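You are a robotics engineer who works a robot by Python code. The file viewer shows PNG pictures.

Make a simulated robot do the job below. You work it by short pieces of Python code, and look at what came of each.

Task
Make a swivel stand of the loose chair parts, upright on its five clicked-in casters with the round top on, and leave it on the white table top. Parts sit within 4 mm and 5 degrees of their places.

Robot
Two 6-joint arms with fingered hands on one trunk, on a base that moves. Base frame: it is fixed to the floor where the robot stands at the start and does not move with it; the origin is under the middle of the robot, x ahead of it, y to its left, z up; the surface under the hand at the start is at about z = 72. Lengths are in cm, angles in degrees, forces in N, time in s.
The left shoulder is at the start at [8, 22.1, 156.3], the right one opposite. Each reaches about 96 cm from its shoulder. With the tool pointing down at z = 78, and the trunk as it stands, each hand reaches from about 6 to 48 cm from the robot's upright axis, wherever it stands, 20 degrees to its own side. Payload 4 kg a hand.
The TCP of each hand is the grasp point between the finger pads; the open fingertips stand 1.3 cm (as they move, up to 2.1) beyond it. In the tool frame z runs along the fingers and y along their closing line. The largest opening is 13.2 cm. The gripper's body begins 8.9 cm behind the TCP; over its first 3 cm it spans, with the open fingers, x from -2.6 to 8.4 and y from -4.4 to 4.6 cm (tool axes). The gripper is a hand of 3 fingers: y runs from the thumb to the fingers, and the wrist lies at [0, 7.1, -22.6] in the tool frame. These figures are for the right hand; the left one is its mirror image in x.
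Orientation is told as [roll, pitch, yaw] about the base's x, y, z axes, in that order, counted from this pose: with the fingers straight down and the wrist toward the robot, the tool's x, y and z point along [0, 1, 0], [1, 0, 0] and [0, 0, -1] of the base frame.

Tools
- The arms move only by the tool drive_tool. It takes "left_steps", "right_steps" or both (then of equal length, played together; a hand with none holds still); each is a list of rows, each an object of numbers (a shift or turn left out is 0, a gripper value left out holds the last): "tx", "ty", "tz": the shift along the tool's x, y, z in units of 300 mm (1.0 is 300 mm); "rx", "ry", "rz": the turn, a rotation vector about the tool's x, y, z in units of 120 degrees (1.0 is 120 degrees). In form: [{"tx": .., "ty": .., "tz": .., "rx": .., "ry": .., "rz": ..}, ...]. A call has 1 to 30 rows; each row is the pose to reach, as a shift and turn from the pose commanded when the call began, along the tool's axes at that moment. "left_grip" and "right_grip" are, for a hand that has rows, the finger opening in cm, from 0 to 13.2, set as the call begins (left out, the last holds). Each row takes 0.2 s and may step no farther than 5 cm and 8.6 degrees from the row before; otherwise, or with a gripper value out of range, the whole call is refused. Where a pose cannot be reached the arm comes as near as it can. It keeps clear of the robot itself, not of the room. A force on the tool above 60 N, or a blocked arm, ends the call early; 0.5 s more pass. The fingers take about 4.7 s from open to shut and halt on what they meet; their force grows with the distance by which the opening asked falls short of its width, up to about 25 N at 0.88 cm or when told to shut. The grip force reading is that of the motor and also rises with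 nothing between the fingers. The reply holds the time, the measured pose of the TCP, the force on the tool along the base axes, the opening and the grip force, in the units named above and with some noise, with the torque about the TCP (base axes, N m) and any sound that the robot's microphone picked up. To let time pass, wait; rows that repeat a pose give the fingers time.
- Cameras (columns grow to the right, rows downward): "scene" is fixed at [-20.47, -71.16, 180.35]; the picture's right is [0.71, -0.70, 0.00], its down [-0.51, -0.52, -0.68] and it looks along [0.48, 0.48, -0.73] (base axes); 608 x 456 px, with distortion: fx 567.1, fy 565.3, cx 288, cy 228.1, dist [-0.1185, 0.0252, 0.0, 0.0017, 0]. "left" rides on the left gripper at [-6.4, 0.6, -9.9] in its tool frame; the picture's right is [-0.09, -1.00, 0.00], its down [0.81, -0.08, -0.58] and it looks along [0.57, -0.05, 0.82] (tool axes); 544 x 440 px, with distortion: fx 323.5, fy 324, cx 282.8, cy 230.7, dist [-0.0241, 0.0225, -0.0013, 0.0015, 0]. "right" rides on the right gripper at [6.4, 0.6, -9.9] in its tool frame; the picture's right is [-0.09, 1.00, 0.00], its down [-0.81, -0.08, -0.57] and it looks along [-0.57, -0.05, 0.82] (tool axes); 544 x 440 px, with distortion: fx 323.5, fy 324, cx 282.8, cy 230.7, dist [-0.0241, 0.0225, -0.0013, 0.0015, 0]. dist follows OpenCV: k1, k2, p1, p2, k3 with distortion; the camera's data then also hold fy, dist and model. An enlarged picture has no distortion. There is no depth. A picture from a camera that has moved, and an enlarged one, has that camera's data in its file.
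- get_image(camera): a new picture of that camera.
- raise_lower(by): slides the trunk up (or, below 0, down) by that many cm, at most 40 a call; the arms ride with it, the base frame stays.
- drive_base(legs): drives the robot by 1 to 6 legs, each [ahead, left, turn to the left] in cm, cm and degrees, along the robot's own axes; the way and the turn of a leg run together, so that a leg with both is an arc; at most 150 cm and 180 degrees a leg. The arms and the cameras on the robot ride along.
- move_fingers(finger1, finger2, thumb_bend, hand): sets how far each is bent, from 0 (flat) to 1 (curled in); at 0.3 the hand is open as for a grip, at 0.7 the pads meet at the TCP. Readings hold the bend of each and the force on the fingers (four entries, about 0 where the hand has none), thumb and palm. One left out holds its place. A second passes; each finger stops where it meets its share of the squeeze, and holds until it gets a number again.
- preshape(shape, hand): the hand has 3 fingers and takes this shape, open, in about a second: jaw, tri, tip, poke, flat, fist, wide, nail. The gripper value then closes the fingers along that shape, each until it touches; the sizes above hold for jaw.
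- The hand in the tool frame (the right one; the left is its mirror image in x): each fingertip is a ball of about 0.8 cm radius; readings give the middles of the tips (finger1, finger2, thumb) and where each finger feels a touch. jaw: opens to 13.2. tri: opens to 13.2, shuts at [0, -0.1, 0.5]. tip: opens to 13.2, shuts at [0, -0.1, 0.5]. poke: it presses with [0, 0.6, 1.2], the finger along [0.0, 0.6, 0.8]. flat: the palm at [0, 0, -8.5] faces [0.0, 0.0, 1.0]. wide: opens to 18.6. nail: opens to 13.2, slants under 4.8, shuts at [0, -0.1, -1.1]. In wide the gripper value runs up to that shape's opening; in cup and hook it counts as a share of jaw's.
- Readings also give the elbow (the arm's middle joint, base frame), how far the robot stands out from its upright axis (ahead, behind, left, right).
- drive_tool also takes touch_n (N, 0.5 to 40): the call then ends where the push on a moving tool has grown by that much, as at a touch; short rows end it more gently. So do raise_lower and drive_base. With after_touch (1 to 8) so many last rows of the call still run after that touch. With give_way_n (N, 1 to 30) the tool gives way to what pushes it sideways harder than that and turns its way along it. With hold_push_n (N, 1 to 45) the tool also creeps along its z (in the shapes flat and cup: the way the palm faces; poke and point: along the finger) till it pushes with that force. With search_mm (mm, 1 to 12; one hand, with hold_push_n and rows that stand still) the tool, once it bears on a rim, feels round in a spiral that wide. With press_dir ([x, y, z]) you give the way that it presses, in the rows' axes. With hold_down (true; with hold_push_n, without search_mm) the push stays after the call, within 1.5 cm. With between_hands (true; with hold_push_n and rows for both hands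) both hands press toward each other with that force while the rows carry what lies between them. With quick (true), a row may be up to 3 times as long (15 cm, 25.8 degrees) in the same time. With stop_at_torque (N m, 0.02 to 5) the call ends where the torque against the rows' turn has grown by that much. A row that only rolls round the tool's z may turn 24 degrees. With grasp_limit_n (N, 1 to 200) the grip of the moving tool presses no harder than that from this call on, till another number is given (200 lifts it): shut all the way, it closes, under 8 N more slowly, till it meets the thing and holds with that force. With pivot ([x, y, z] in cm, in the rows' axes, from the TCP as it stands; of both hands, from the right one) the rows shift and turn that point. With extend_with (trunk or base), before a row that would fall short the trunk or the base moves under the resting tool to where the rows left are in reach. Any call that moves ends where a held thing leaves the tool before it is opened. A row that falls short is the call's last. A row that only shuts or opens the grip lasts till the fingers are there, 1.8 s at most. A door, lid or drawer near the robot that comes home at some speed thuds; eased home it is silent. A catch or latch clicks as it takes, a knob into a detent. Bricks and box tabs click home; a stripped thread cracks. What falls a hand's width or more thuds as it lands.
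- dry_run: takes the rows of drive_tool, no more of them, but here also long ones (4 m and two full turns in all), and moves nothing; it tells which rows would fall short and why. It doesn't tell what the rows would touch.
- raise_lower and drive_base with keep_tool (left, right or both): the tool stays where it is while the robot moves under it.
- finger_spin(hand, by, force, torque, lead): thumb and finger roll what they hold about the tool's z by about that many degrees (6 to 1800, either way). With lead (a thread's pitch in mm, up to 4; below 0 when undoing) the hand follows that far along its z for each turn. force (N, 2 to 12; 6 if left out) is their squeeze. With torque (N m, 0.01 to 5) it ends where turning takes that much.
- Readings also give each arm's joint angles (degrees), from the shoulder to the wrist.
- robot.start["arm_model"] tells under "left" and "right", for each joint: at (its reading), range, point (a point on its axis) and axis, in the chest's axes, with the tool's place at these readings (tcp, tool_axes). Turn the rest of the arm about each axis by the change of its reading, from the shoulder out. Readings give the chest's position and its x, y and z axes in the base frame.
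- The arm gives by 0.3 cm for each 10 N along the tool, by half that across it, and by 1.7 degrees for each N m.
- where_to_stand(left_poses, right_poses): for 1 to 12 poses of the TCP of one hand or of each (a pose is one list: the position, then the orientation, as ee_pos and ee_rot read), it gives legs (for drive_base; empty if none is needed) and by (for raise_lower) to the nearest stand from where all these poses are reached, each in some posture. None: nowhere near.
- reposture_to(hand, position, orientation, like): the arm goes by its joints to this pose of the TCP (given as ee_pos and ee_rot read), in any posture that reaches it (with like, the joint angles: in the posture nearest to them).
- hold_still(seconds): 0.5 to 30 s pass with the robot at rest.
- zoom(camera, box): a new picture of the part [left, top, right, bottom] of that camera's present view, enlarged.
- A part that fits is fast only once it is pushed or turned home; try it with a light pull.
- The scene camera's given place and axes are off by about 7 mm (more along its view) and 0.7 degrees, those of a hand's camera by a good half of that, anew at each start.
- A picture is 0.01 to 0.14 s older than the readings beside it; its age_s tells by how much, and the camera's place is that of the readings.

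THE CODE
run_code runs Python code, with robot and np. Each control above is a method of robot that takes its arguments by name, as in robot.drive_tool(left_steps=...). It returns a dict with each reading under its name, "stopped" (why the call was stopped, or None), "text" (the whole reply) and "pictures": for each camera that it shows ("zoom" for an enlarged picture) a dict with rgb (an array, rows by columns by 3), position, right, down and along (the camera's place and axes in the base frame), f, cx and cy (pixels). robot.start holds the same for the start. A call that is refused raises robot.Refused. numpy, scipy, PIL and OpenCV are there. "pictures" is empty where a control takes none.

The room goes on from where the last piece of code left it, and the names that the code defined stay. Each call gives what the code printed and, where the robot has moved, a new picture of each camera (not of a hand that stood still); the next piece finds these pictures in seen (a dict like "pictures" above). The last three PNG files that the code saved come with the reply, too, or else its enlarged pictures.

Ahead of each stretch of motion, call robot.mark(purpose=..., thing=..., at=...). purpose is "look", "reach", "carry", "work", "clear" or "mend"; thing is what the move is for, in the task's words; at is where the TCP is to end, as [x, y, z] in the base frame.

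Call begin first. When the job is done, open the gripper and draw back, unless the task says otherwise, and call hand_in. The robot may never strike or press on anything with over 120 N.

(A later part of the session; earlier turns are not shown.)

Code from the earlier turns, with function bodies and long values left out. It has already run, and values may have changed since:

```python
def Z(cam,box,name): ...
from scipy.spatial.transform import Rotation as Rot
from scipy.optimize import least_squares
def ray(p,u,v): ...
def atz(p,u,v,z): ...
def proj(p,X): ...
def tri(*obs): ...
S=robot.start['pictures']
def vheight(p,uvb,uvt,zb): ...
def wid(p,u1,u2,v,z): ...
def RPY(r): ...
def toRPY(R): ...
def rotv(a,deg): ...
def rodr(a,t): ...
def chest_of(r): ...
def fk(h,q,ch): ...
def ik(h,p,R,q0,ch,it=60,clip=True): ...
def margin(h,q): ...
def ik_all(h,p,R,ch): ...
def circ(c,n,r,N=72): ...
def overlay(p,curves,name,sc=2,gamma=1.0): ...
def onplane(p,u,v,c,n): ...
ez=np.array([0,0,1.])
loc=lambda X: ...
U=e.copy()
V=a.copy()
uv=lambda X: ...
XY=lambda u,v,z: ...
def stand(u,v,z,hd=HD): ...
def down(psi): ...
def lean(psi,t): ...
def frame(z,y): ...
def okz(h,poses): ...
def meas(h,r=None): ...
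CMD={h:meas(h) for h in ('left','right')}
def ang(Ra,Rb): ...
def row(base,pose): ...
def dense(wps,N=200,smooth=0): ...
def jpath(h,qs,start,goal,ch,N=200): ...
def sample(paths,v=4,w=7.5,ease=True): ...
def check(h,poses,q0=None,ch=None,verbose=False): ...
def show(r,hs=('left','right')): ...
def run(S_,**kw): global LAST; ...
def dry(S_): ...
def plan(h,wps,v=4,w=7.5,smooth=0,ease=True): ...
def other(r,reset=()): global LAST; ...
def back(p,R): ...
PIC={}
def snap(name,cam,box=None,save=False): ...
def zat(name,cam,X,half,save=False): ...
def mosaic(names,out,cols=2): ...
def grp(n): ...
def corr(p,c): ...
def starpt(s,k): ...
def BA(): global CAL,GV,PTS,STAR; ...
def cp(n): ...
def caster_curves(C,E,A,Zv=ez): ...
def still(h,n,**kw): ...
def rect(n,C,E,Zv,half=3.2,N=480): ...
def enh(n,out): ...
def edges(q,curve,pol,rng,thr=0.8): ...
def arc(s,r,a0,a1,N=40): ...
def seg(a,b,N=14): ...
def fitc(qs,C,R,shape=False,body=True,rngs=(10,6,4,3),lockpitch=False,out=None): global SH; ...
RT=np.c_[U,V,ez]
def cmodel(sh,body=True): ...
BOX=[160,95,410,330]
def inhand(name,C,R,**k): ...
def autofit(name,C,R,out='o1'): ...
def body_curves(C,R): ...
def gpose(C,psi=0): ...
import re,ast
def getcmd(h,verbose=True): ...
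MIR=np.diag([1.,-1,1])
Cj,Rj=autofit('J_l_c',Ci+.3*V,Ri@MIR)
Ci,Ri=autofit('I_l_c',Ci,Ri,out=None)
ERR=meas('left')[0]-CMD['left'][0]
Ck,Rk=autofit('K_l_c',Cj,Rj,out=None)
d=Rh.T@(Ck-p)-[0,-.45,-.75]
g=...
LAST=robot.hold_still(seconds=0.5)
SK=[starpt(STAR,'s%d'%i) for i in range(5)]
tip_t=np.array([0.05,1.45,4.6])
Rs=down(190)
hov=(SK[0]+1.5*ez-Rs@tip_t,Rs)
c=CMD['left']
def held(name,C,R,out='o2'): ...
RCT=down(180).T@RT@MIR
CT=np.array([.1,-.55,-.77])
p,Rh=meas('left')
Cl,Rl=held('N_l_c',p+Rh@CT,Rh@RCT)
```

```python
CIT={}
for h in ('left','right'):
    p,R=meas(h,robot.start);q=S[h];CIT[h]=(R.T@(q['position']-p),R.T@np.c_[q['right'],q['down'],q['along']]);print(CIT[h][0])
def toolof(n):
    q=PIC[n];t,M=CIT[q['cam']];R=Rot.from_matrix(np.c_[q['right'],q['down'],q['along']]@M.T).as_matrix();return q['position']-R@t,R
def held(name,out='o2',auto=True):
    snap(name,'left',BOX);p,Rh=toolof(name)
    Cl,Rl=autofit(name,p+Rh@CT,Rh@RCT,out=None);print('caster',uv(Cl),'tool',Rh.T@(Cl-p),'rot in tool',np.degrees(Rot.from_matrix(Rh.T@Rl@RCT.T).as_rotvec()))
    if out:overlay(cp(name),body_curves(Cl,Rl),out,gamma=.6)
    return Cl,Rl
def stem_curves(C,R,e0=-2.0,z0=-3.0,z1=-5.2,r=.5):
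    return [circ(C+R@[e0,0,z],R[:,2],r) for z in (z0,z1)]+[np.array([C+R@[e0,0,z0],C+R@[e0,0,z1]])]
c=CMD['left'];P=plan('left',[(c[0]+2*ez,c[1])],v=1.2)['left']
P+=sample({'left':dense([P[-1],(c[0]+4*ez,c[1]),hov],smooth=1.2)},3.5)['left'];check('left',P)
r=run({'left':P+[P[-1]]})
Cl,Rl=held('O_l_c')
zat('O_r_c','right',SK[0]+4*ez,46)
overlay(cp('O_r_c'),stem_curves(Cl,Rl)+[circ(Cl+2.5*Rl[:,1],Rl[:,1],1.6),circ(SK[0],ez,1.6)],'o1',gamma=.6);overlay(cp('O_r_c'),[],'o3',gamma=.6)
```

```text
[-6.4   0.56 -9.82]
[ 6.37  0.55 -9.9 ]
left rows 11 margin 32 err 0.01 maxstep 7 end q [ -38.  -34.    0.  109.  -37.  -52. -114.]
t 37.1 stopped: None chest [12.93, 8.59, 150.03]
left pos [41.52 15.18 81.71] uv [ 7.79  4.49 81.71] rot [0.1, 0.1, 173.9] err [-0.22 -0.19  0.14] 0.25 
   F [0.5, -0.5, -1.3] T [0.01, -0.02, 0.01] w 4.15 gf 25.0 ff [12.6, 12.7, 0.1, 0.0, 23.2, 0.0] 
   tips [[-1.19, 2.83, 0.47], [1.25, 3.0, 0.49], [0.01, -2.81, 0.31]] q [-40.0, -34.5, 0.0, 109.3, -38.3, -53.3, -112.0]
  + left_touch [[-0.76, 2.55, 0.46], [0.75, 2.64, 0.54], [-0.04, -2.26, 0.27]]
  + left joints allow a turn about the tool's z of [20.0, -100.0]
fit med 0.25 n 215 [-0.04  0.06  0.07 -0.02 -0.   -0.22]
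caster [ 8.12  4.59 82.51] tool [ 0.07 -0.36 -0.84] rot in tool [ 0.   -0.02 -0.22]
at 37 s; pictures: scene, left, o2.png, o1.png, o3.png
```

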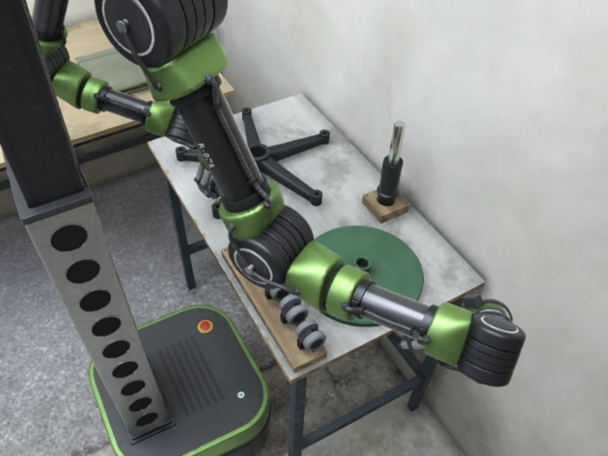

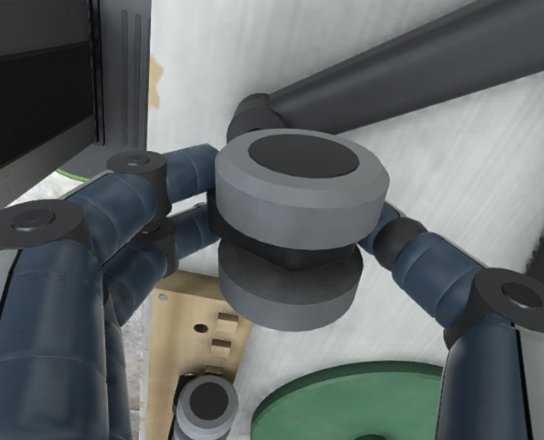

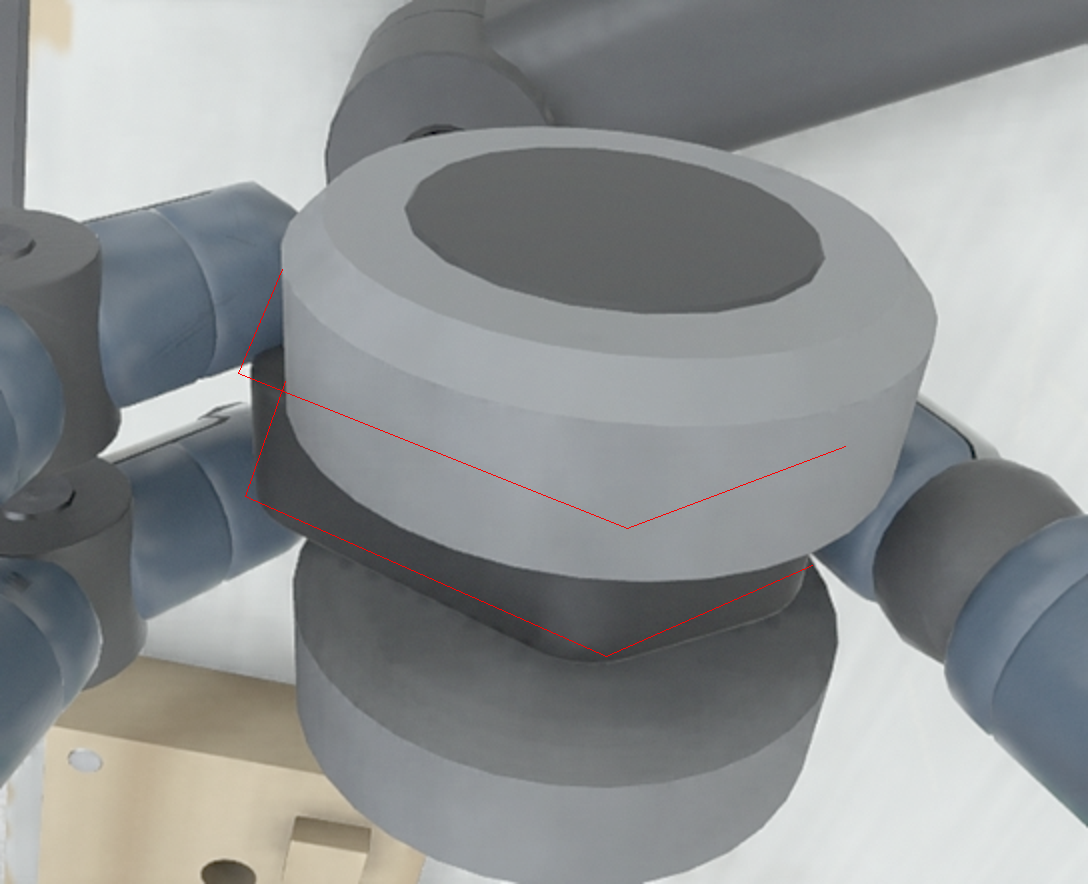

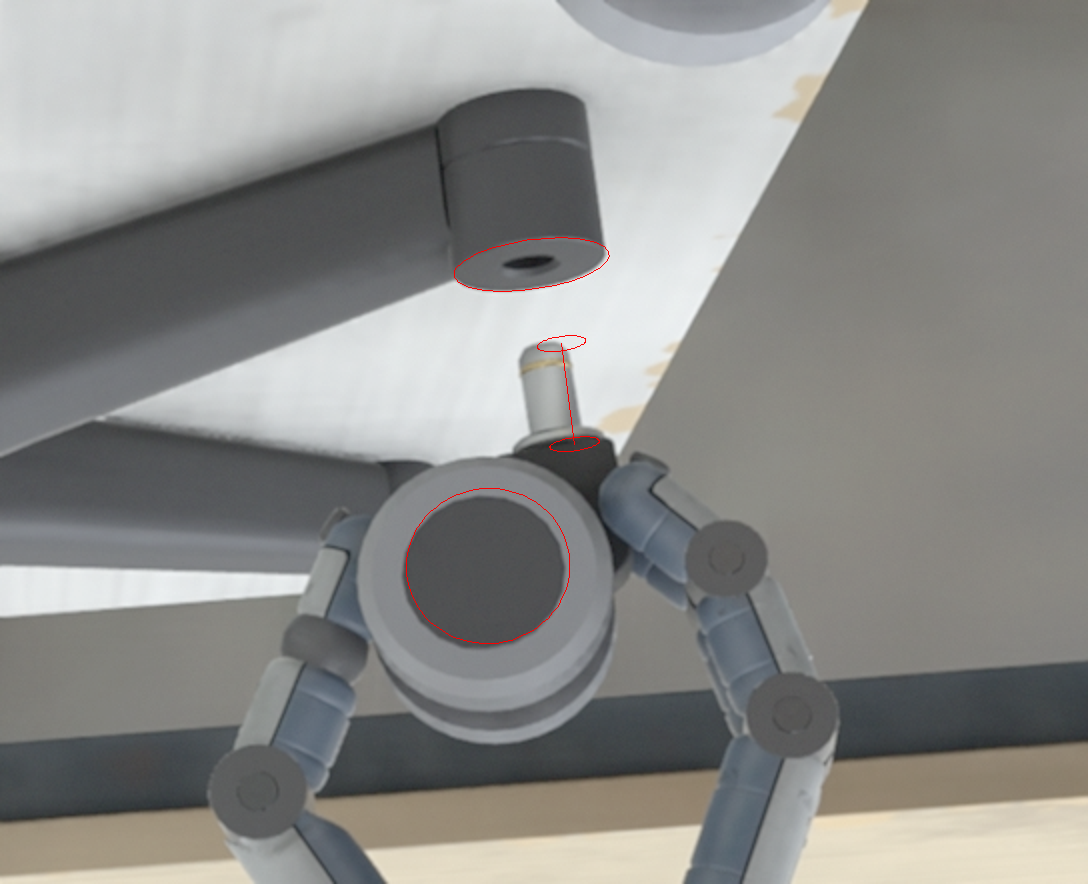

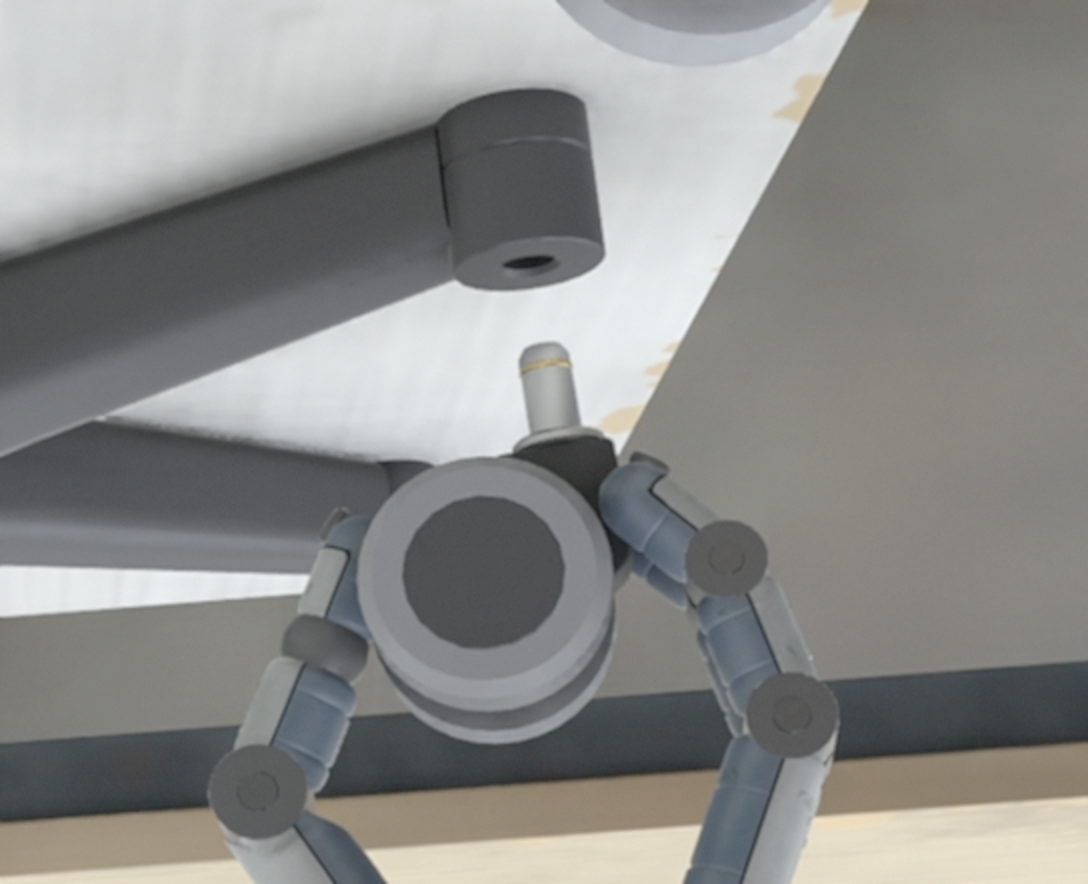

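```python
def fitcirc(q,C,r,a0,a1,rngs=(12,6,3),n=ez,free=(0,1),N=40):
    t=np.radians(np.linspace(a0,a1,N));Bc=r*(np.outer(np.cos(t),U)+np.outer(np.sin(t),V));x=np.zeros(3)
    for rng in rngs:
        E=edges(q,C+x+Bc,0,rng)
        o=least_squares(lambda y:(((proj(q,C+np.r_[y,0]+Bc)-E[0])*E[1]).sum(1))[E[2]],x[:2],loss='cauchy');x=np.r_[o.x,0]
    print('circle',uv(C+x),'shift',RT.T@x,'med %.2f n %d'%(np.median(np.abs(o.fun)),len(o.fun)));return C+x
s=fitcirc(cp('O_l_c'),SK[0],1.58,40,190)
tip=Cl+Rl@[-1.72,0,-5.2];d=s-tip;print(RT.T@d)
c=CMD['left'];dxy=np.r_[d[:2],0]
if np.linalg.norm(dxy)<.35:
    robot.mark(purpose='work',thing='first caster',at=list(c[0]+dxy-4*ez))
    P=[(c[0]+dxy-z*ez,c[1]) for z in np.linspace(.3,4.2,12)]
    r=run({'left':P},touch_n=6);CMD['left']=getcmd('left')
    Cl,Rl=held('P_l_c');zat('P_r_c','right',SK[0]+3*ez,46);overlay(cp('P_r_c'),[],'o3',gamma=.6)
```

```text
circle [ 6.42  4.51 75.47] shift [-0.12  0.08  0.  ] med 0.80 n 40
[-0.01  0.21 -1.84]
t 40.2 stopped: stopped in row 12 (left hand): the force on the tool changed by as much as was asked; the commanded pose now lies on the row's line, as far along as the tool got chest [12.96, 8.57, 150.01]
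left pos [41.82 15.44 77.64] uv [ 8.01  4.82 77.64] rot [0.0, -0.5, 173.9] err [0. 0. 0.] 0.0 
   F [-0.8, -2.0, -4.6] T [0.02, 0.27, -0.01] w 4.17 gf 25.0 ff [13.5, 14.1, 0.1, 0.0, 25.1, 0.0] 
   tips [[-1.19, 2.81, 0.47], [1.24, 2.77, 0.52], [-0.03, -2.92, 0.26]] q [-38.1, -32.0, 0.0, 101.2, -39.8, -48.0, -109.7]
  + left_touch [[-0.71, 2.6, 0.53], [0.74, 2.55, 0.55], [0.02, -2.37, 0.22]]
  + left joints allow a turn about the tool's z of [20.0, -310.0]
  + heard snap
  + stopped in row 12 (left hand) the force on the tool changed by as much as was asked; the commanded pose now lies on the row's line, as far along as the tool got
cmd [41.77 15.58 77.89] [  0.01   0.08 174.04] vs tracked [-0.05  0.14  0.25] 0.6 meas-cmd [ 0.05 -0.14 -0.25] 0.6 res 0.05
fit med 0.25 n 214 [ 0.04  0.04  0.05 -0.21 -0.   -0.17]
caster [ 8.34  4.81 78.59] tool [ 0.08 -0.43 -0.82] rot in tool [ 0.   -0.21 -0.17]
at 40 s; pictures: scene, left, o2.png, o3.png
```

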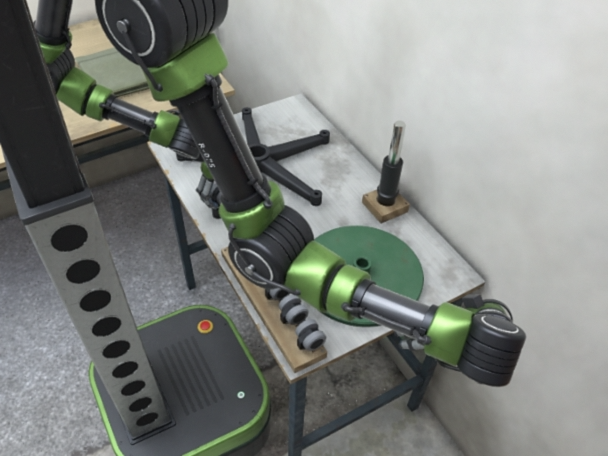

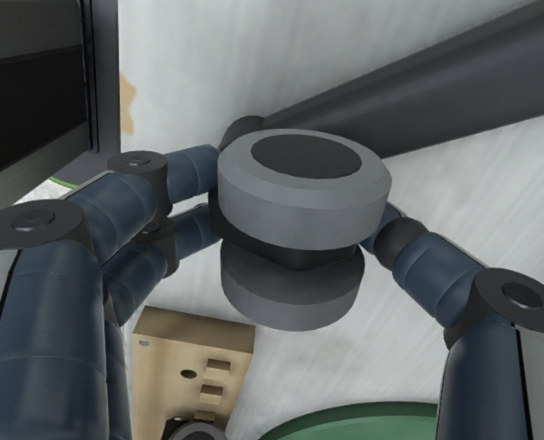

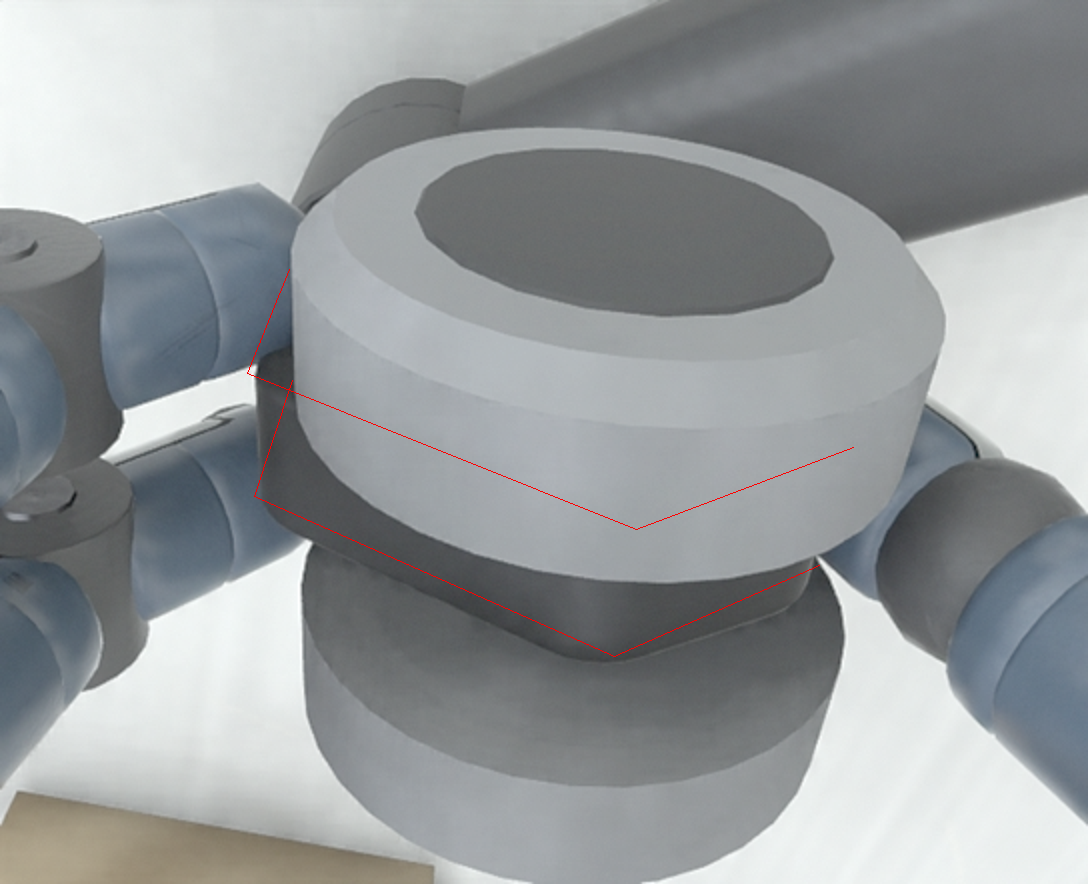

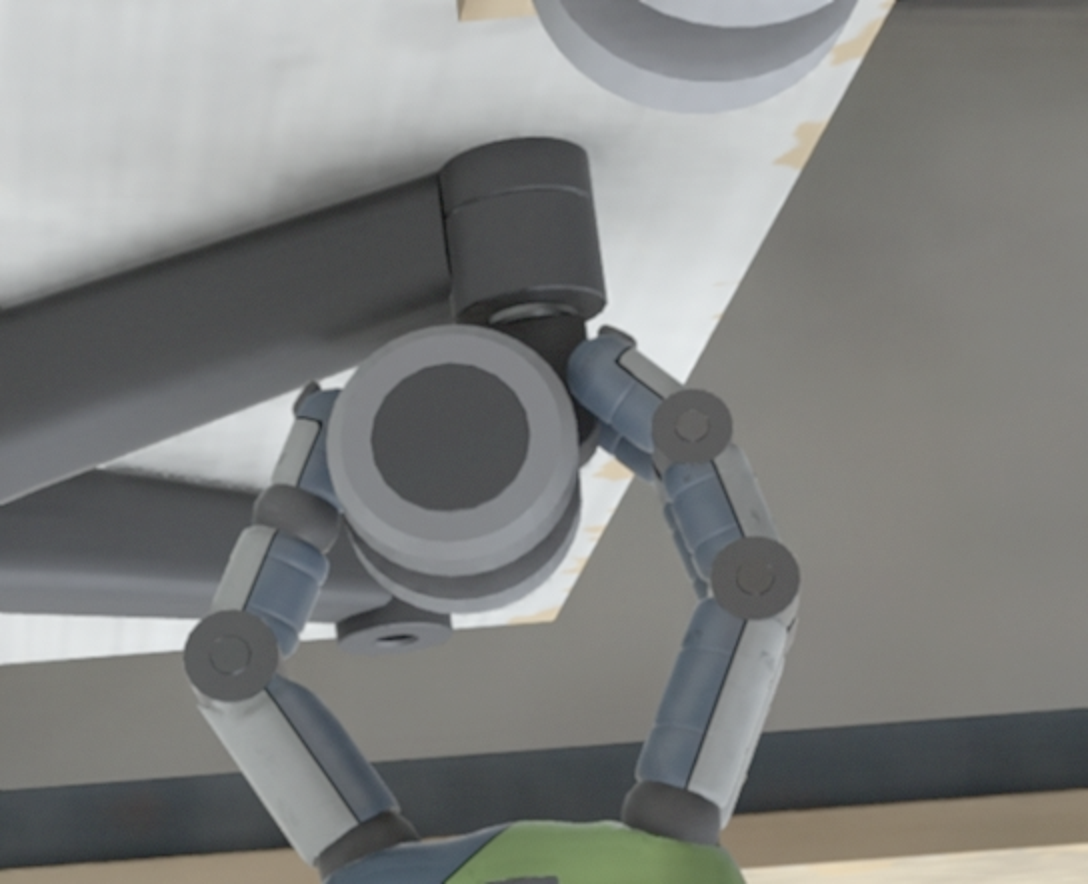

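```python
CT=np.array([.07,-.40,-.82])
CAS=[None,XY(7.34,-19.8,77.53),XY(7.33,-27.2,77.53),XY(7.32,-34.6,77.53),XY(7.3,-42.0,77.53)]
NM=['first','second','third','fourth','fifth']
def release_and_reach(i):
    c=CMD['left'];m=meas('left')
    robot.mark(purpose='clear',thing=NM[i-1]+' caster',at=list(c[0]+6*ez))
    c0=(np.r_[c[0][:2],m[0][2]],c[1])
    r=run({'left':[c0]*4},left_grip=7.8)
    g=gpose(CAS[i],0);g=(g[0]-[.03,-.05,.03],g[1])
    robot.mark(purpose='reach',thing=NM[i]+' caster',at=list(g[0]))
    P=plan('left',[(c0[0]+6.5*ez,c[1]),(c0[0]+7.5*ez,c[1]),(g[0]+8*ez,g[1]),(g[0]+3*ez,g[1])],v=4,smooth=1.8)['left'][:-1]
    P+=[(g[0]+z*ez,g[1]) for z in (2.4,1.2,.4,0)];check('left',P)
    return run({'left':P})
def grasp(i,tag):
    snap(tag+'a_c','left',BOX);p,Rh=toolof(tag+'a_c');Ck,Rk=autofit(tag+'a_c',CAS[i],RT@MIR,out=None)
    d=Rh.T@(Ck-p)-[.07,-.45,-.77];print('caster',uv(Ck),'offset',d)
    assert np.abs(d).max()<.5
    g=(CMD['left'][0]+Rh@d,CMD['left'][1]);r=run({'left':[g]*6},left_grip=3.0)
    return held(tag+'b_c')
r=release_and_reach(1)
if not r['stopped']:Cl,Rl=grasp(1,'c2')
```

```text
t 41.4 stopped: None chest [12.91, 8.59, 150.03]
left pos [41.77 15.48 77.59] uv [ 7.95  4.84 77.59] rot [0.1, 0.0, 173.9] err [ 0.   -0.1  -0.05] 0.19 
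   F [-0.9, 0.2, 0.5] T [0.0, 0.0, 0.01] w 7.63 gf 0.0 ff [0.0, 0.0, 0.1, 0.0, 0.1, 0.0] 
   tips [[-1.23, 4.72, 0.49], [1.17, 4.79, 0.47], [-0.05, -4.65, 0.38]] q [-38.2, -32.0, 0.0, 100.8, -40.7, -47.6, -108.9]
  + left_mean force [-0.51, -0.56, 1.01]
  + right_mean force [0.03, -0.2, -0.01]
  + left joints allow a turn about the tool's z of [20.0, -310.0]
left rows 14 margin 31 err 0.01 maxstep 9 end q [-72.  -3.   0.  77. -42. -67. -92.]
t 44.6 stopped: None chest [12.96, 8.45, 149.93]
left pos [33.78 -7.75 76.75] uv [  6.63 -19.69  76.75] rot [0.0, -0.2, 164.1] err [-0.19  0.13  0.  ] 0.2 
   F [-0.9, 0.9, 0.0] T [0.05, 0.0, -0.01] w 7.63 gf 0.0 ff [0.0, 0.0, 0.0, 0.0, 0.1, 0.0] 
   tips [[-1.23, 4.72, 0.49], [1.19, 4.72, 0.54], [-0.05, -4.65, 0.38]] q [-73.2, -3.7, 0.0, 78.1, -41.8, -67.7, -92.1]
  + left joints allow a turn about the tool's z of [60.0, -290.0]
fit med 0.25 n 207 [ 0.03  0.06  0.06 -0.27  0.    0.24]
caster [  7.21 -19.77  77.59] offset [ 0.08 -0.32  0.02]
t 45.9 stopped: None chest [12.97, 8.44, 149.93]
left pos [34.22 -7.98 76.83] uv [  7.11 -19.79  76.83] rot [0.0, -0.2, 164.1] err [-0.04  0.06  0.11] 0.2 
   F [0.2, -1.1, -0.1] T [-0.01, 0.0, -0.01] w 4.29 gf 24.7 ff [13.5, 10.6, 0.1, 0.1, 22.7, 0.0] 
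   tips [[-1.17, 3.14, 0.48], [1.23, 3.05, 0.46], [0.02, -2.66, 0.25]] q [-72.6, -3.4, 0.0, 77.8, -41.7, -67.3, -92.5]
  + left_mean force [-0.13, -0.11, -0.03]
  + left_touch [[-0.77, 2.79, 0.48], [0.72, 2.68, 0.54], [-0.04, -2.13, 0.18]]
  + right_mean force [0.0, 0.04, -0.06]
  + left joints allow a turn about the tool's z of [50.0, -290.0]
fit med 0.25 n 210 [-0.05 -0.06 -0.09  0.33 -0.    0.36]
caster [  7.24 -19.79  77.69] tool [ 0.04 -0.18 -0.88] rot in tool [0.   0.33 0.36]
at 46 s; pictures: scene, left, o2.png
```

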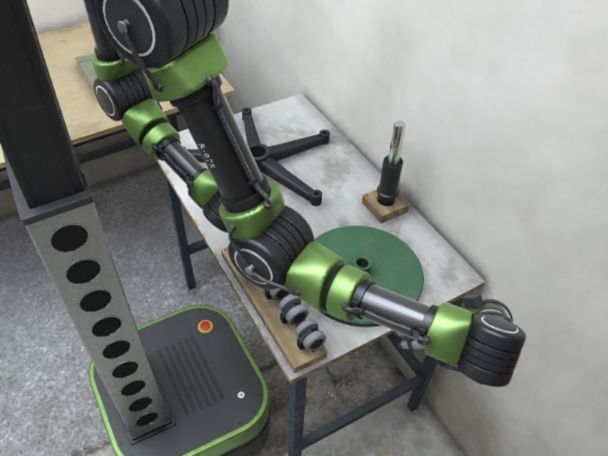

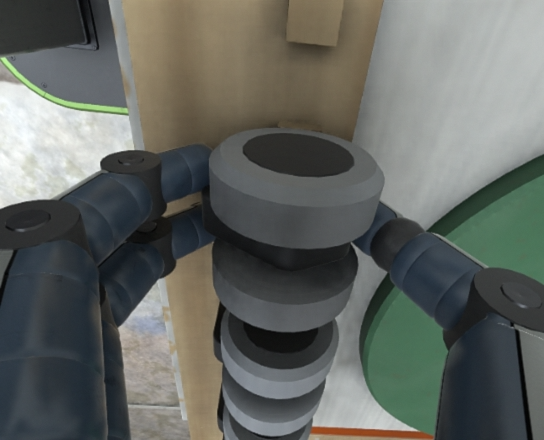

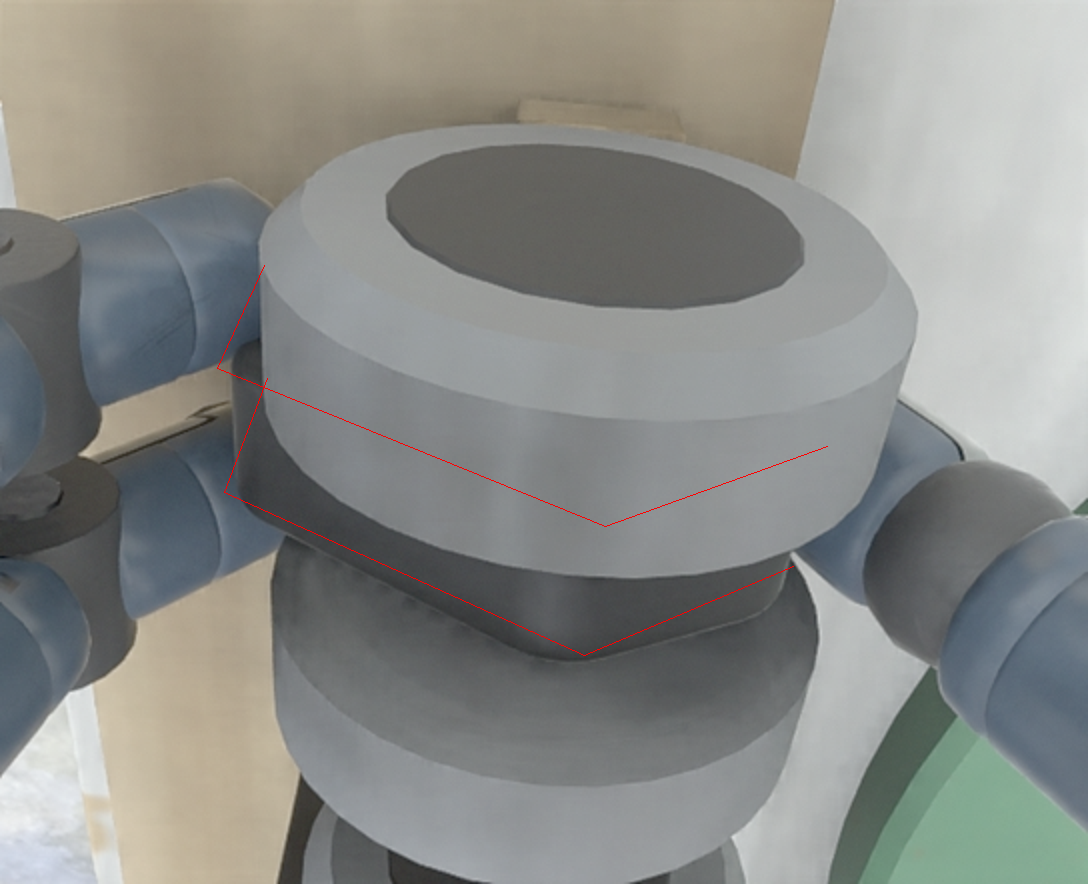

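```python
tip_t=np.array([.07,1.4,4.38])
def carry(i,k,psi,tag,mid=None,zc=87.5):
    Rs=down(psi);hov=(SK[k]+2.6*ez-Rs@tip_t,Rs)
    robot.mark(purpose='carry',thing=NM[i]+' caster',at=list(hov[0]-4.7*ez))
    c=CMD['left'];P=[(c[0]+z*ez,c[1]) for z in (.3,1,2)]
    a_=np.r_[c[0][:2],zc-1];b_=np.r_[hov[0][:2],zc-2];Rm=down((180+psi)/2)
    m_=XY(*mid,zc) if mid else np.r_[((a_+b_)/2)[:2],zc]
    P+=sample({'left':dense([P[-1],(a_,c[1]),(m_,Rm),(b_,Rs),hov],smooth=2.5)},4)['left'];check('left',P)
    r=run({'left':P+[P[-1]]})
    return r
def aim(k,psi,tag):
    Cl,Rl=held(tag+'h_c',out=None);zat(tag+'h_s','left',SK[k],60)
    s=fitcirc(cp(tag+'h_s'),SK[k],1.58,psi-180+0,psi-180+190,rngs=(25,12,6,3))
    zat(tag+'r_c','right',SK[k]+4*ez,46)
    overlay(cp(tag+'h_s'),[circ(s,ez,1.58),circ(s,ez,.66)],'o1',sc=1,gamma=.6)
    overlay(cp(tag+'r_c'),stem_curves(Cl,Rl,-1.72)+[circ(s,ez,1.6)],'o2',gamma=.6)
    d=s-(Cl+Rl@[-1.72,0,-5.2]);print('to go',RT.T@d);return d
r=carry(1,4,270,'c2',mid=(13,8))
d=aim(4,270,'c2')
```

```text
left rows 21 margin 30 err 0.01 maxstep 11 end q [  38.  -25.    0.  105.  -36.  -59. -115.]
t 49.9 stopped: None chest [12.97, 8.46, 149.91]
left pos [47.43 32.03 86.41] uv [ 8.86 22.31 86.41] rot [0.1, -0.3, -124.4] err [ -0.47 -10.2    3.96] 18.5 
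   F [0.6, 1.0, -1.3] T [0.0, 0.02, -0.01] w 4.1 gf 25.1 ff [18.0, 12.8, 0.0, 0.0, 22.8, 0.0] 
   tips [[-1.17, 3.14, 0.48], [1.14, 2.59, 0.53], [0.02, -2.66, 0.25]] q [12.4, -32.4, 0.0, 116.6, -36.9, -66.4, -110.6]
  + left_touch [[-0.76, 2.66, 0.51], [0.67, 2.58, 0.37], [-0.01, -2.14, 0.2]]
  + left hand out of reach, approached as far as the arm can row 17 (row 17: the arm would meet the robot's body; short by 0.6 cm and 1.0 degrees)
  + left joints allow a turn about the tool's z of [0.0, -70.0]
fit med 0.27 n 209 [-0.03  0.01  0.06  1.28 -0.    0.92]
caster [ 8.87 22.38 87.28] tool [-0.   -0.18 -0.88] rot in tool [0.   1.28 0.92]
circle [ 6.61 30.86 75.47] shift [0.02 0.01 0.  ] med 0.78 n 40
to go [-1.81 10.16 -6.62]
at 50 s; pictures: scene, left, o1.png, o2.png
```

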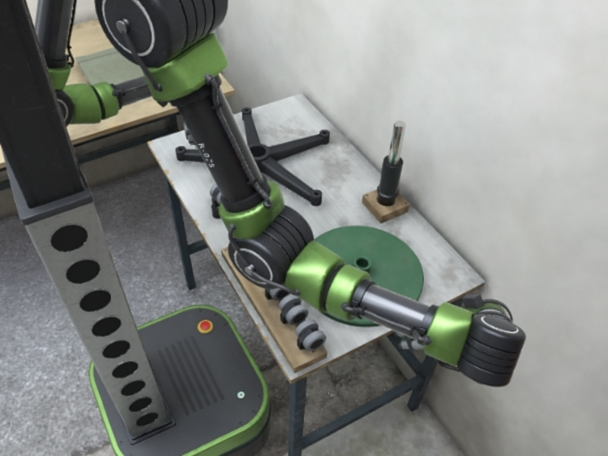

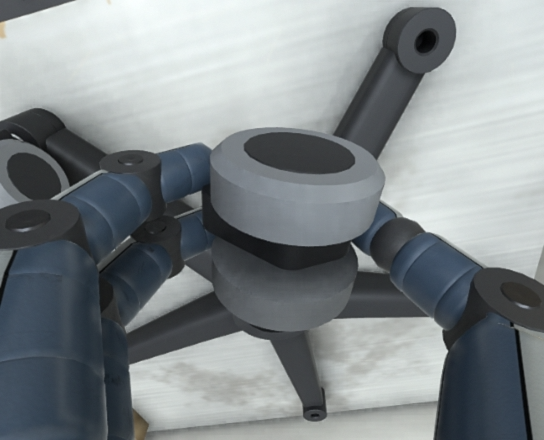

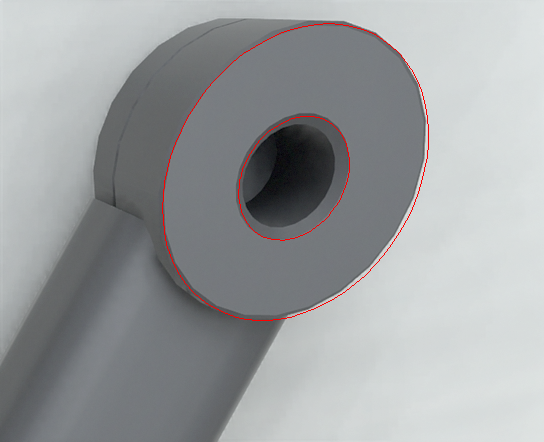

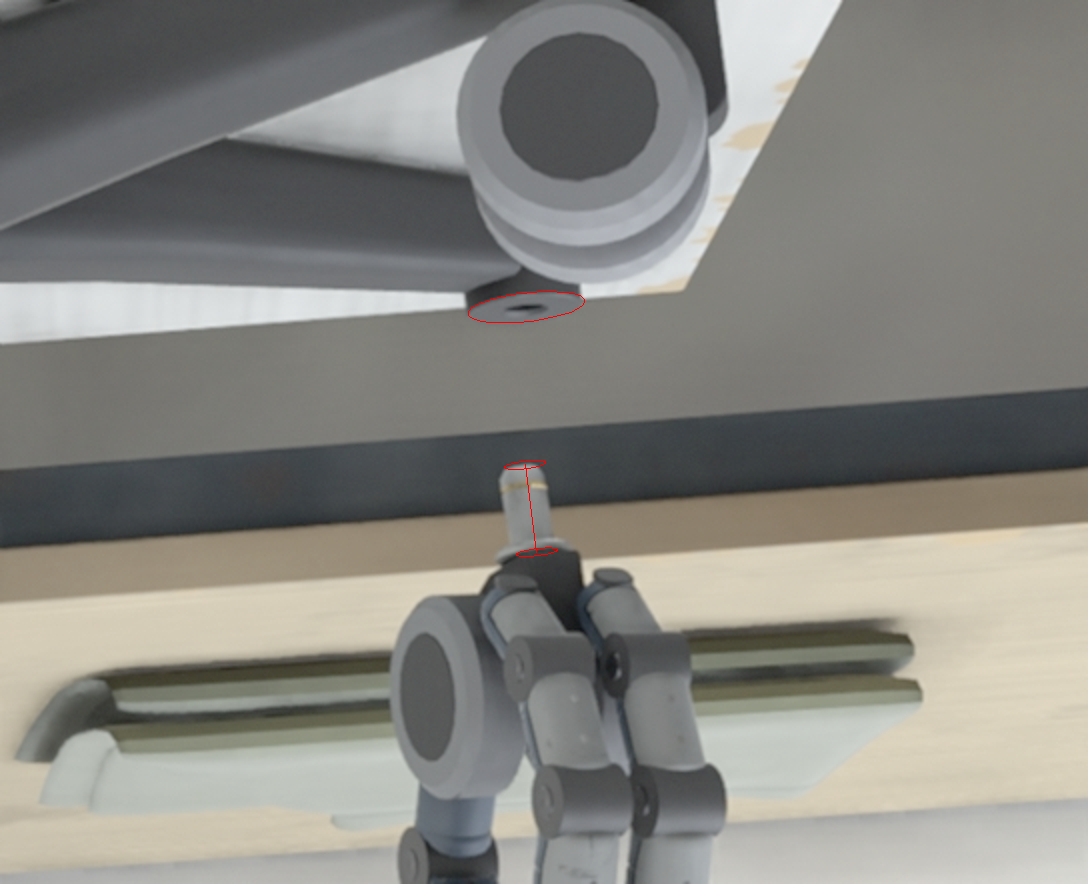

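```python
def run(S_,**kw):
    global LAST
    n=len(next(iter(S_.values())));k=int(np.ceil(n/30));cuts=np.linspace(0,n,k+1).astype(int)
    for i,j in zip(cuts,cuts[1:]):
        r=robot.drive_tool(**{h+'_steps':[row(CMD[h],x) for x in P[i:j]] for h,P in S_.items()},**kw);LAST=r
        short=any('out of reach' in k_ for k_ in r)
        if short and not r['stopped']:r['stopped']='fell short'
        for h,P in S_.items():
            CMD[h]=P[j-1]
            if r['stopped'] or 'hold_push_n' in kw or 'give_way_n' in kw:CMD[h]=getcmd(h,False)
        if r['stopped']:break
    show(r,S_.keys());return r
def dry(S_,q=False):
    out=robot.dry_run(**{h+'_steps':[row(CMD[h],P[i]) for i in np.unique(np.linspace(0,len(P)-1,min(30,len(P))).astype(int))] for h,P in S_.items()})
    t='\n'.join(l for l in out['text'].split('\n') if 'fingertips' not in l);print(t[:400]);return 'fall short' not in t
CMD['left']=getcmd('left')
for psi in (240,290,305,320,335):
    Rs=down(psi);hov=(SK[4]+2.6*ez-Rs@tip_t,Rs)
    P=plan('left',[hov,(hov[0]-5*ez,Rs)]);print(psi);check('left',P['left']);dry(P)
```

```text
cmd [47.77 31.88 86.31] [  -0.03    0.   -124.43] vs tracked [ -0.13 -10.35   3.86] 18.53 meas-cmd [-0.34  0.15  0.1 ] 0.33 res 0.04
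240
left rows 6 margin 15 err 0.01 maxstep 17 end q [  46.  -24.    0.   96.  -17.  -34. -154.]
left hand would fall short: row 1, 2, 3, 4, 5, 6 (row 1: the arm would meet the robot's body; short by 1.3 cm and 1.0 degrees; the last pose is in reach with the trunk moved by 5.0 cm; with extend_with the robot looks for a place from which the rows are in reach)
290
left rows 8 margin 32 err 0.00 maxstep 7 end q [ 36. -20.   0.  93. -42. -68. -91.]
left hand would fall short: row 1, 2, 3, 4, 5, 6, 7, 8 (row 1: the arm would meet the robot's body; short by 0.7 cm and 3.0 degrees; another posture of the arm reaches the last pose; with extend_with the robot looks for a place from which the rows are in reach)
305
left rows 10 margin 31 err 0.00 maxstep 7 end q [ 36. -17.   0.  91. -41. -78. -80.]
left hand would fall short: row 1, 2, 3, 4, 5, 6, 7, 8, 9, 10 (row 1: the arm would meet the robot's body; short by 0.3 cm and 2.0 degrees; another posture of the arm reaches the last pose; with extend_with the robot looks for a place from which the rows are in reach)
320
left rows 12 margin 22 err 0.00 maxstep 7 end q [ 36. -15.   0.  90. -39. -87. -69.]
left hand would fall short: row 2, 3, 4, 5, 6, 7, 8, 9, 10, 11, 12 (row 2: the arm would meet the robot's body; short by 0.9 cm and 6.0 degrees; another posture of the arm reaches the last pose; with extend_with the robot looks for a place from which the rows are in reach)
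335
left rows 14 margin 13 err 0.00 maxstep 7 end q [ 37. -13.   0.  88. -35. -96. -59.]
left hand would fall short: row 2, 3, 4, 5, 6, 7, 8, 9, 10, 11, 12, 13, 14 (row 2: the arm would meet the robot's body; short by 0.4 cm and 4.0 degrees; another posture of the arm reaches the last pose; with extend_with the robot looks for a place from which the rows are in reach)
at 50 s; pictures: scene
```

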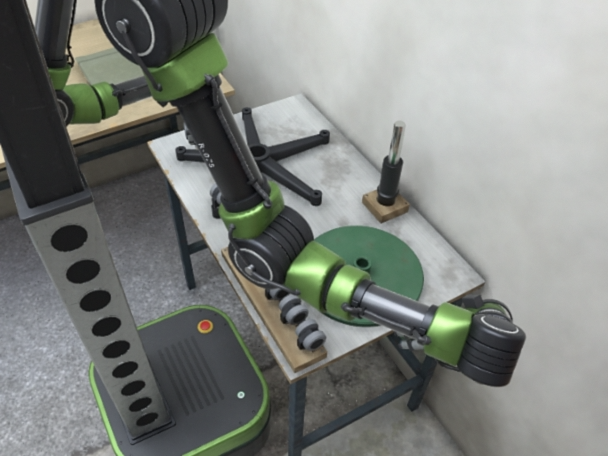

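```python
ch=chest_of(LAST);q0=np.array(LAST['left_joint angles']);print(uv(np.array(LAST['left_elbow'])))
def dq(h,qs):
    g=fk(h,np.array(qs[-1],float),ch)[:2];path=jpath(h,[LAST[h+'_joint angles']]+qs,CMD[h],g,ch,N=31)[1:]
    out=robot.dry_run(**{h+'_steps':[row(CMD[h],x) for x in path]})['text'];m=re.search(r'\(row (\d+): ([^;]*)',out)
    if not m:return 'ok'
    q=np.array(LAST[h+'_joint angles'])
    for x in path[:int(m.group(1))]:q,_=ik(h,*x,q,ch)
    return q.round(0),uv(fk(h,q,ch)[2][2]).round(1),m.group(2)
for j1 in (0,15,25,35,45,60):
    print(j1,dq('left',[[10,5,0,90,-37,-66,-110],[j1,5,0,90,-37,-66,-110],[j1,-45,0,110,-37,-66,-110]]))
```

```text
[-26.42   8.99 115.93]
0 ok
15 (array([  15.,  -26.,    0.,  102.,  -37.,  -66., -110.]), array([-22.9,   9. , 114.6]), "the arm would meet the robot's body")
25 (array([  25.,  -24.,    0.,  102.,  -37.,  -66., -110.]), array([-21. ,   7.3, 114.2]), "the arm would meet the robot's body")
35 (array([  35.,  -26.,    0.,  102.,  -37.,  -66., -110.]), array([-20.9,   4.9, 114.6]), "the arm would meet the robot's body")
45 (array([  45.,  -24.,    0.,  102.,  -37.,  -66., -110.]), array([-18.7,   3.8, 114.2]), "the arm would meet the robot's body")
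60 (array([  60.,  -31.,    0.,  104.,  -37.,  -66., -110.]), array([-18.4,  -1.6, 115.9]), "the arm would meet the robot's body")
at 50 s; pictures: scene
```

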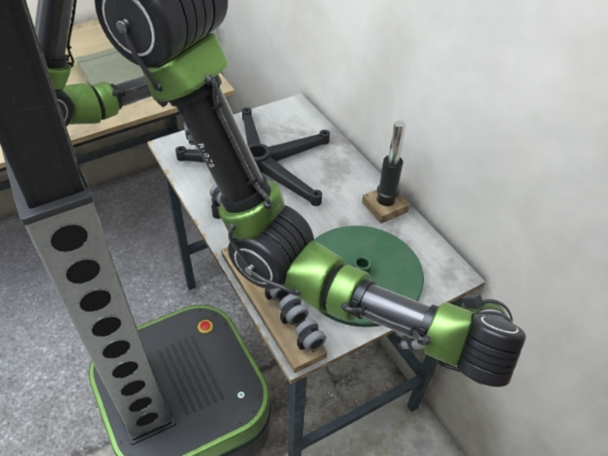

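```python
tip_t=np.array([.0,1.55,4.35]);psi=310;Rs=down(psi);hov=(SK[4]+2.6*ez-Rs@tip_t,Rs)
P=plan('left',[(XY(14,24.5,85),down(272)),(XY(12,30,84),down(297)),hov],smooth=2.5);check('left',P['left'])
if dry(P):
    r=run({'left':P['left']+[hov]});d=aim(4,psi,'c2')
```

```text
left rows 10 margin 27 err 0.00 maxstep 5 end q [ 36. -19.   0. 101. -40. -87. -82.]
every row is in reach
t 52.7 stopped: None chest [13.02, 8.48, 149.91]
left pos [47.03 42.02 82.55] uv [ 5.74 31.81 82.55] rot [-0.3, 0.2, -66.1] err [ 0.08 -0.26  0.13] 0.41 
   F [-0.1, 0.2, -0.6] T [0.02, -0.01, 0.03] w 4.04 gf 25.2 ff [18.2, 12.6, 0.1, 0.0, 22.4, 0.0] 
   tips [[-1.18, 3.04, 0.51], [1.14, 2.59, 0.53], [0.02, -2.66, 0.25]] q [35.5, -19.5, 0.0, 102.0, -40.0, -87.5, -81.6]
  + left_touch [[-0.75, 2.72, 0.5], [0.68, 2.44, 0.5], [-0.03, -2.17, 0.22]]
  + left joints allow a turn about the tool's z of [20.0, -50.0]
fit med 0.27 n 216 [ 0.01 -0.01  0.04  0.96  0.    0.94]
caster [ 5.5  32.   83.42] tool [ 0.01 -0.25 -0.87] rot in tool [-0.    0.96  0.94]
circle [ 6.57 31.03 75.47] shift [-0.01  0.18  0.  ] med 0.62 n 29
to go [-0.05  0.32 -2.74]
at 53 s; pictures: scene, left, o1.png, o2.png
```

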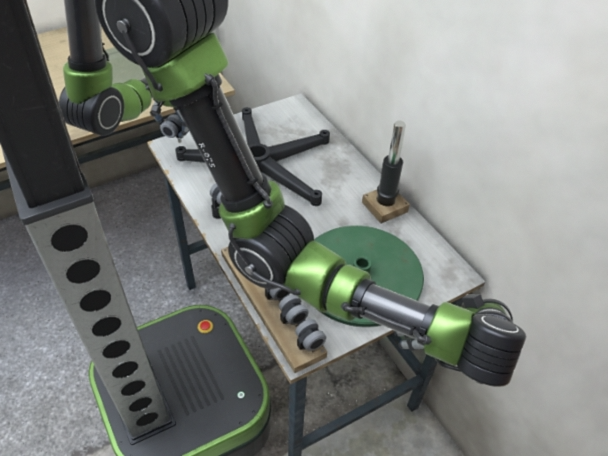

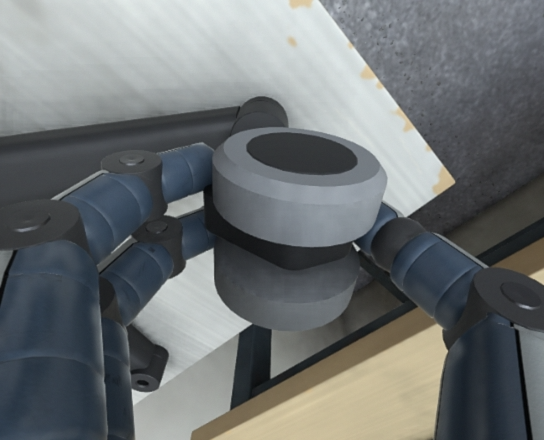

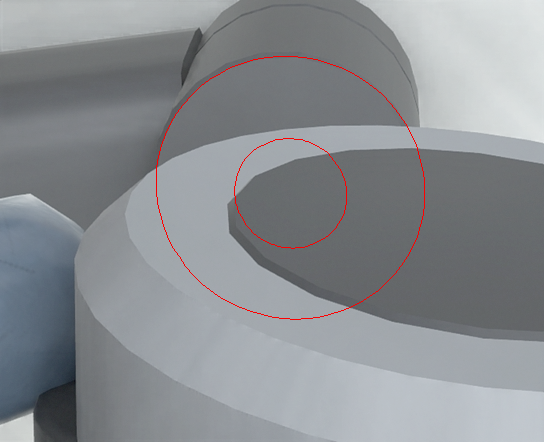

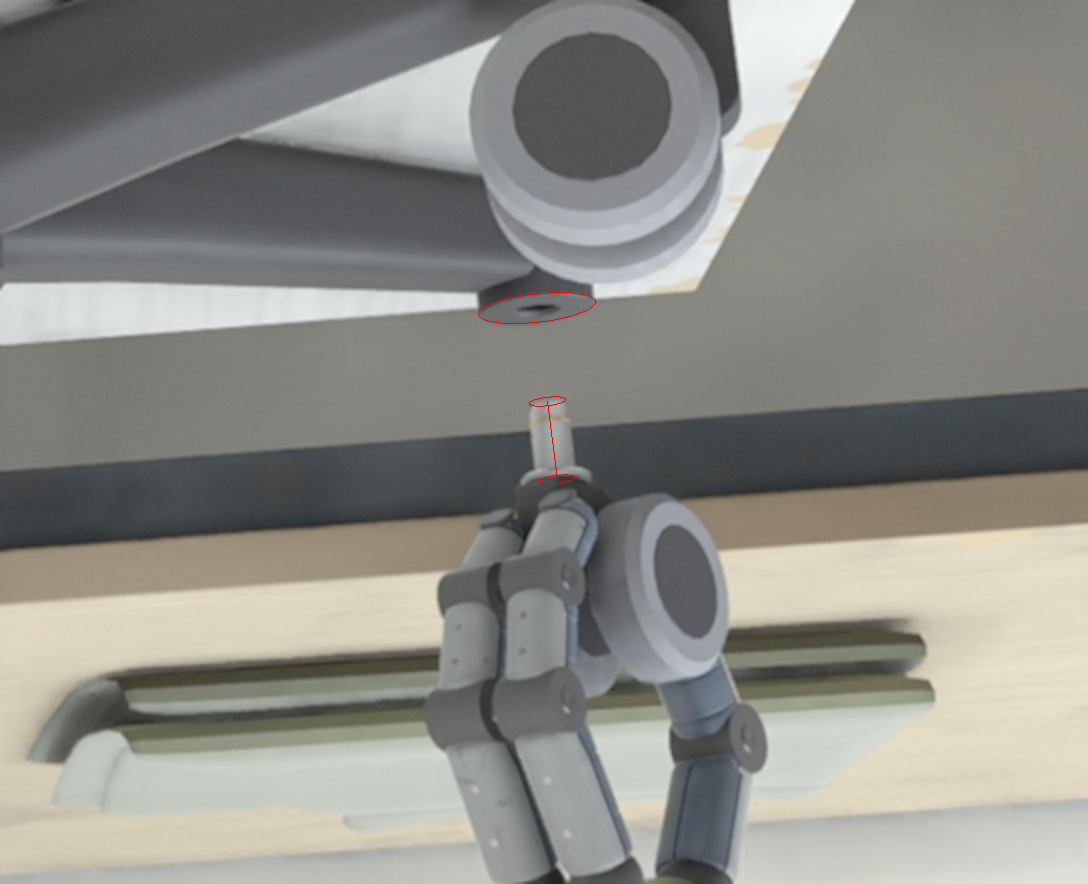

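```python
def insert(i,k,d,tag):
    c=CMD['left'];dxy=np.r_[d[:2],0];assert np.linalg.norm(dxy)<.8
    D=-d[2]+2.15
    robot.mark(purpose='work',thing=NM[i]+' caster',at=list(c[0]+dxy-D*ez))
    zs=np.r_[np.linspace(.5,-d[2]-.3,4),np.linspace(-d[2]+.1,D+.3,7)]
    r=run({'left':[(c[0]+dxy*min(1,z/1.0)-z*ez,c[1]) for z in zs]},touch_n=9)
    Cl,Rl=held(tag+'i_c',out=None);zat(tag+'j_c','right',SK[k]+3*ez,46);overlay(cp(tag+'j_c'),[],'o3',sc=1,gamma=.6)
    return r,Cl
def pull():
    c=CMD['left'];m=meas('left');g=(np.r_[c[0][:2],m[0][2]+.3],c[1]);return run({'left':[g,g,g]})
r,Cl=insert(1,4,d+RT@[.02,-.07,0],'c2')
if 'snap' in str(r.get('heard')) and r['left_force'][2]>-3:r=pull();held('c2p_c',out=None)
```

```text
t 55.6 stopped: None chest [12.95, 8.44, 149.92]
left pos [47.02 42.48 77.58] uv [ 5.6  32.25 77.58] rot [0.0, -0.2, -66.1] err [ 0.03 -0.04  0.36] 0.28 
   F [0.0, -1.3, 6.0] T [-0.25, -0.02, -0.01] w 4.14 gf 25.2 ff [20.1, 13.6, 0.0, 0.0, 22.6, 0.1] 
   tips [[-1.18, 3.03, 0.48], [1.21, 2.53, 0.35], [0.04, -2.78, 0.34]] q [36.8, -16.9, 0.0, 91.5, -40.4, -80.6, -77.5]
  + left_touch [[-0.83, 2.62, 0.45], [0.69, 2.43, 0.26], [-0.03, -2.16, 0.12]]
  + left joints allow a turn about the tool's z of [40.0, -270.0]
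  + heard snap
fit med 0.25 n 215 [-0.01 -0.05  0.08 -0.03  0.    0.88]
caster [ 5.42 32.57 78.62] tool [ 0.04 -0.36 -0.9 ] rot in tool [-0.   -0.03  0.88]
t 56.4 stopped: None chest [12.94, 8.69, 149.85]
left pos [46.98 42.51 77.8 ] uv [ 5.55 32.27 77.8 ] rot [0.0, -0.2, -66.0] err [-0.01 -0.01 -0.08] 0.22 
   F [0.4, -0.1, -6.9] T [-0.13, -0.02, 0.04] w 4.1 gf 24.8 ff [18.4, 14.1, 0.0, 0.1, 22.6, 0.0] 
   tips [[-1.18, 3.03, 0.48], [1.21, 2.53, 0.35], [0.04, -2.78, 0.34]] q [36.6, -17.3, 0.0, 92.1, -40.4, -80.9, -77.3]
  + left_mean force [0.53, 0.29, -4.41]
  + left_touch [[-0.76, 2.52, 0.47], [0.74, 2.36, 0.25], [-0.02, -2.15, 0.15]]
  + right_mean force [0.11, -0.01, -0.01]
  + left joints allow a turn about the tool's z of [40.0, -80.0]
fit med 0.26 n 219 [-0.02 -0.04  0.   -0.05  0.    0.83]
caster [ 5.2  32.48 78.57] tool [ 0.03 -0.38 -0.82] rot in tool [-0.   -0.05  0.83]
at 56 s; pictures: scene, left, o3.png
```

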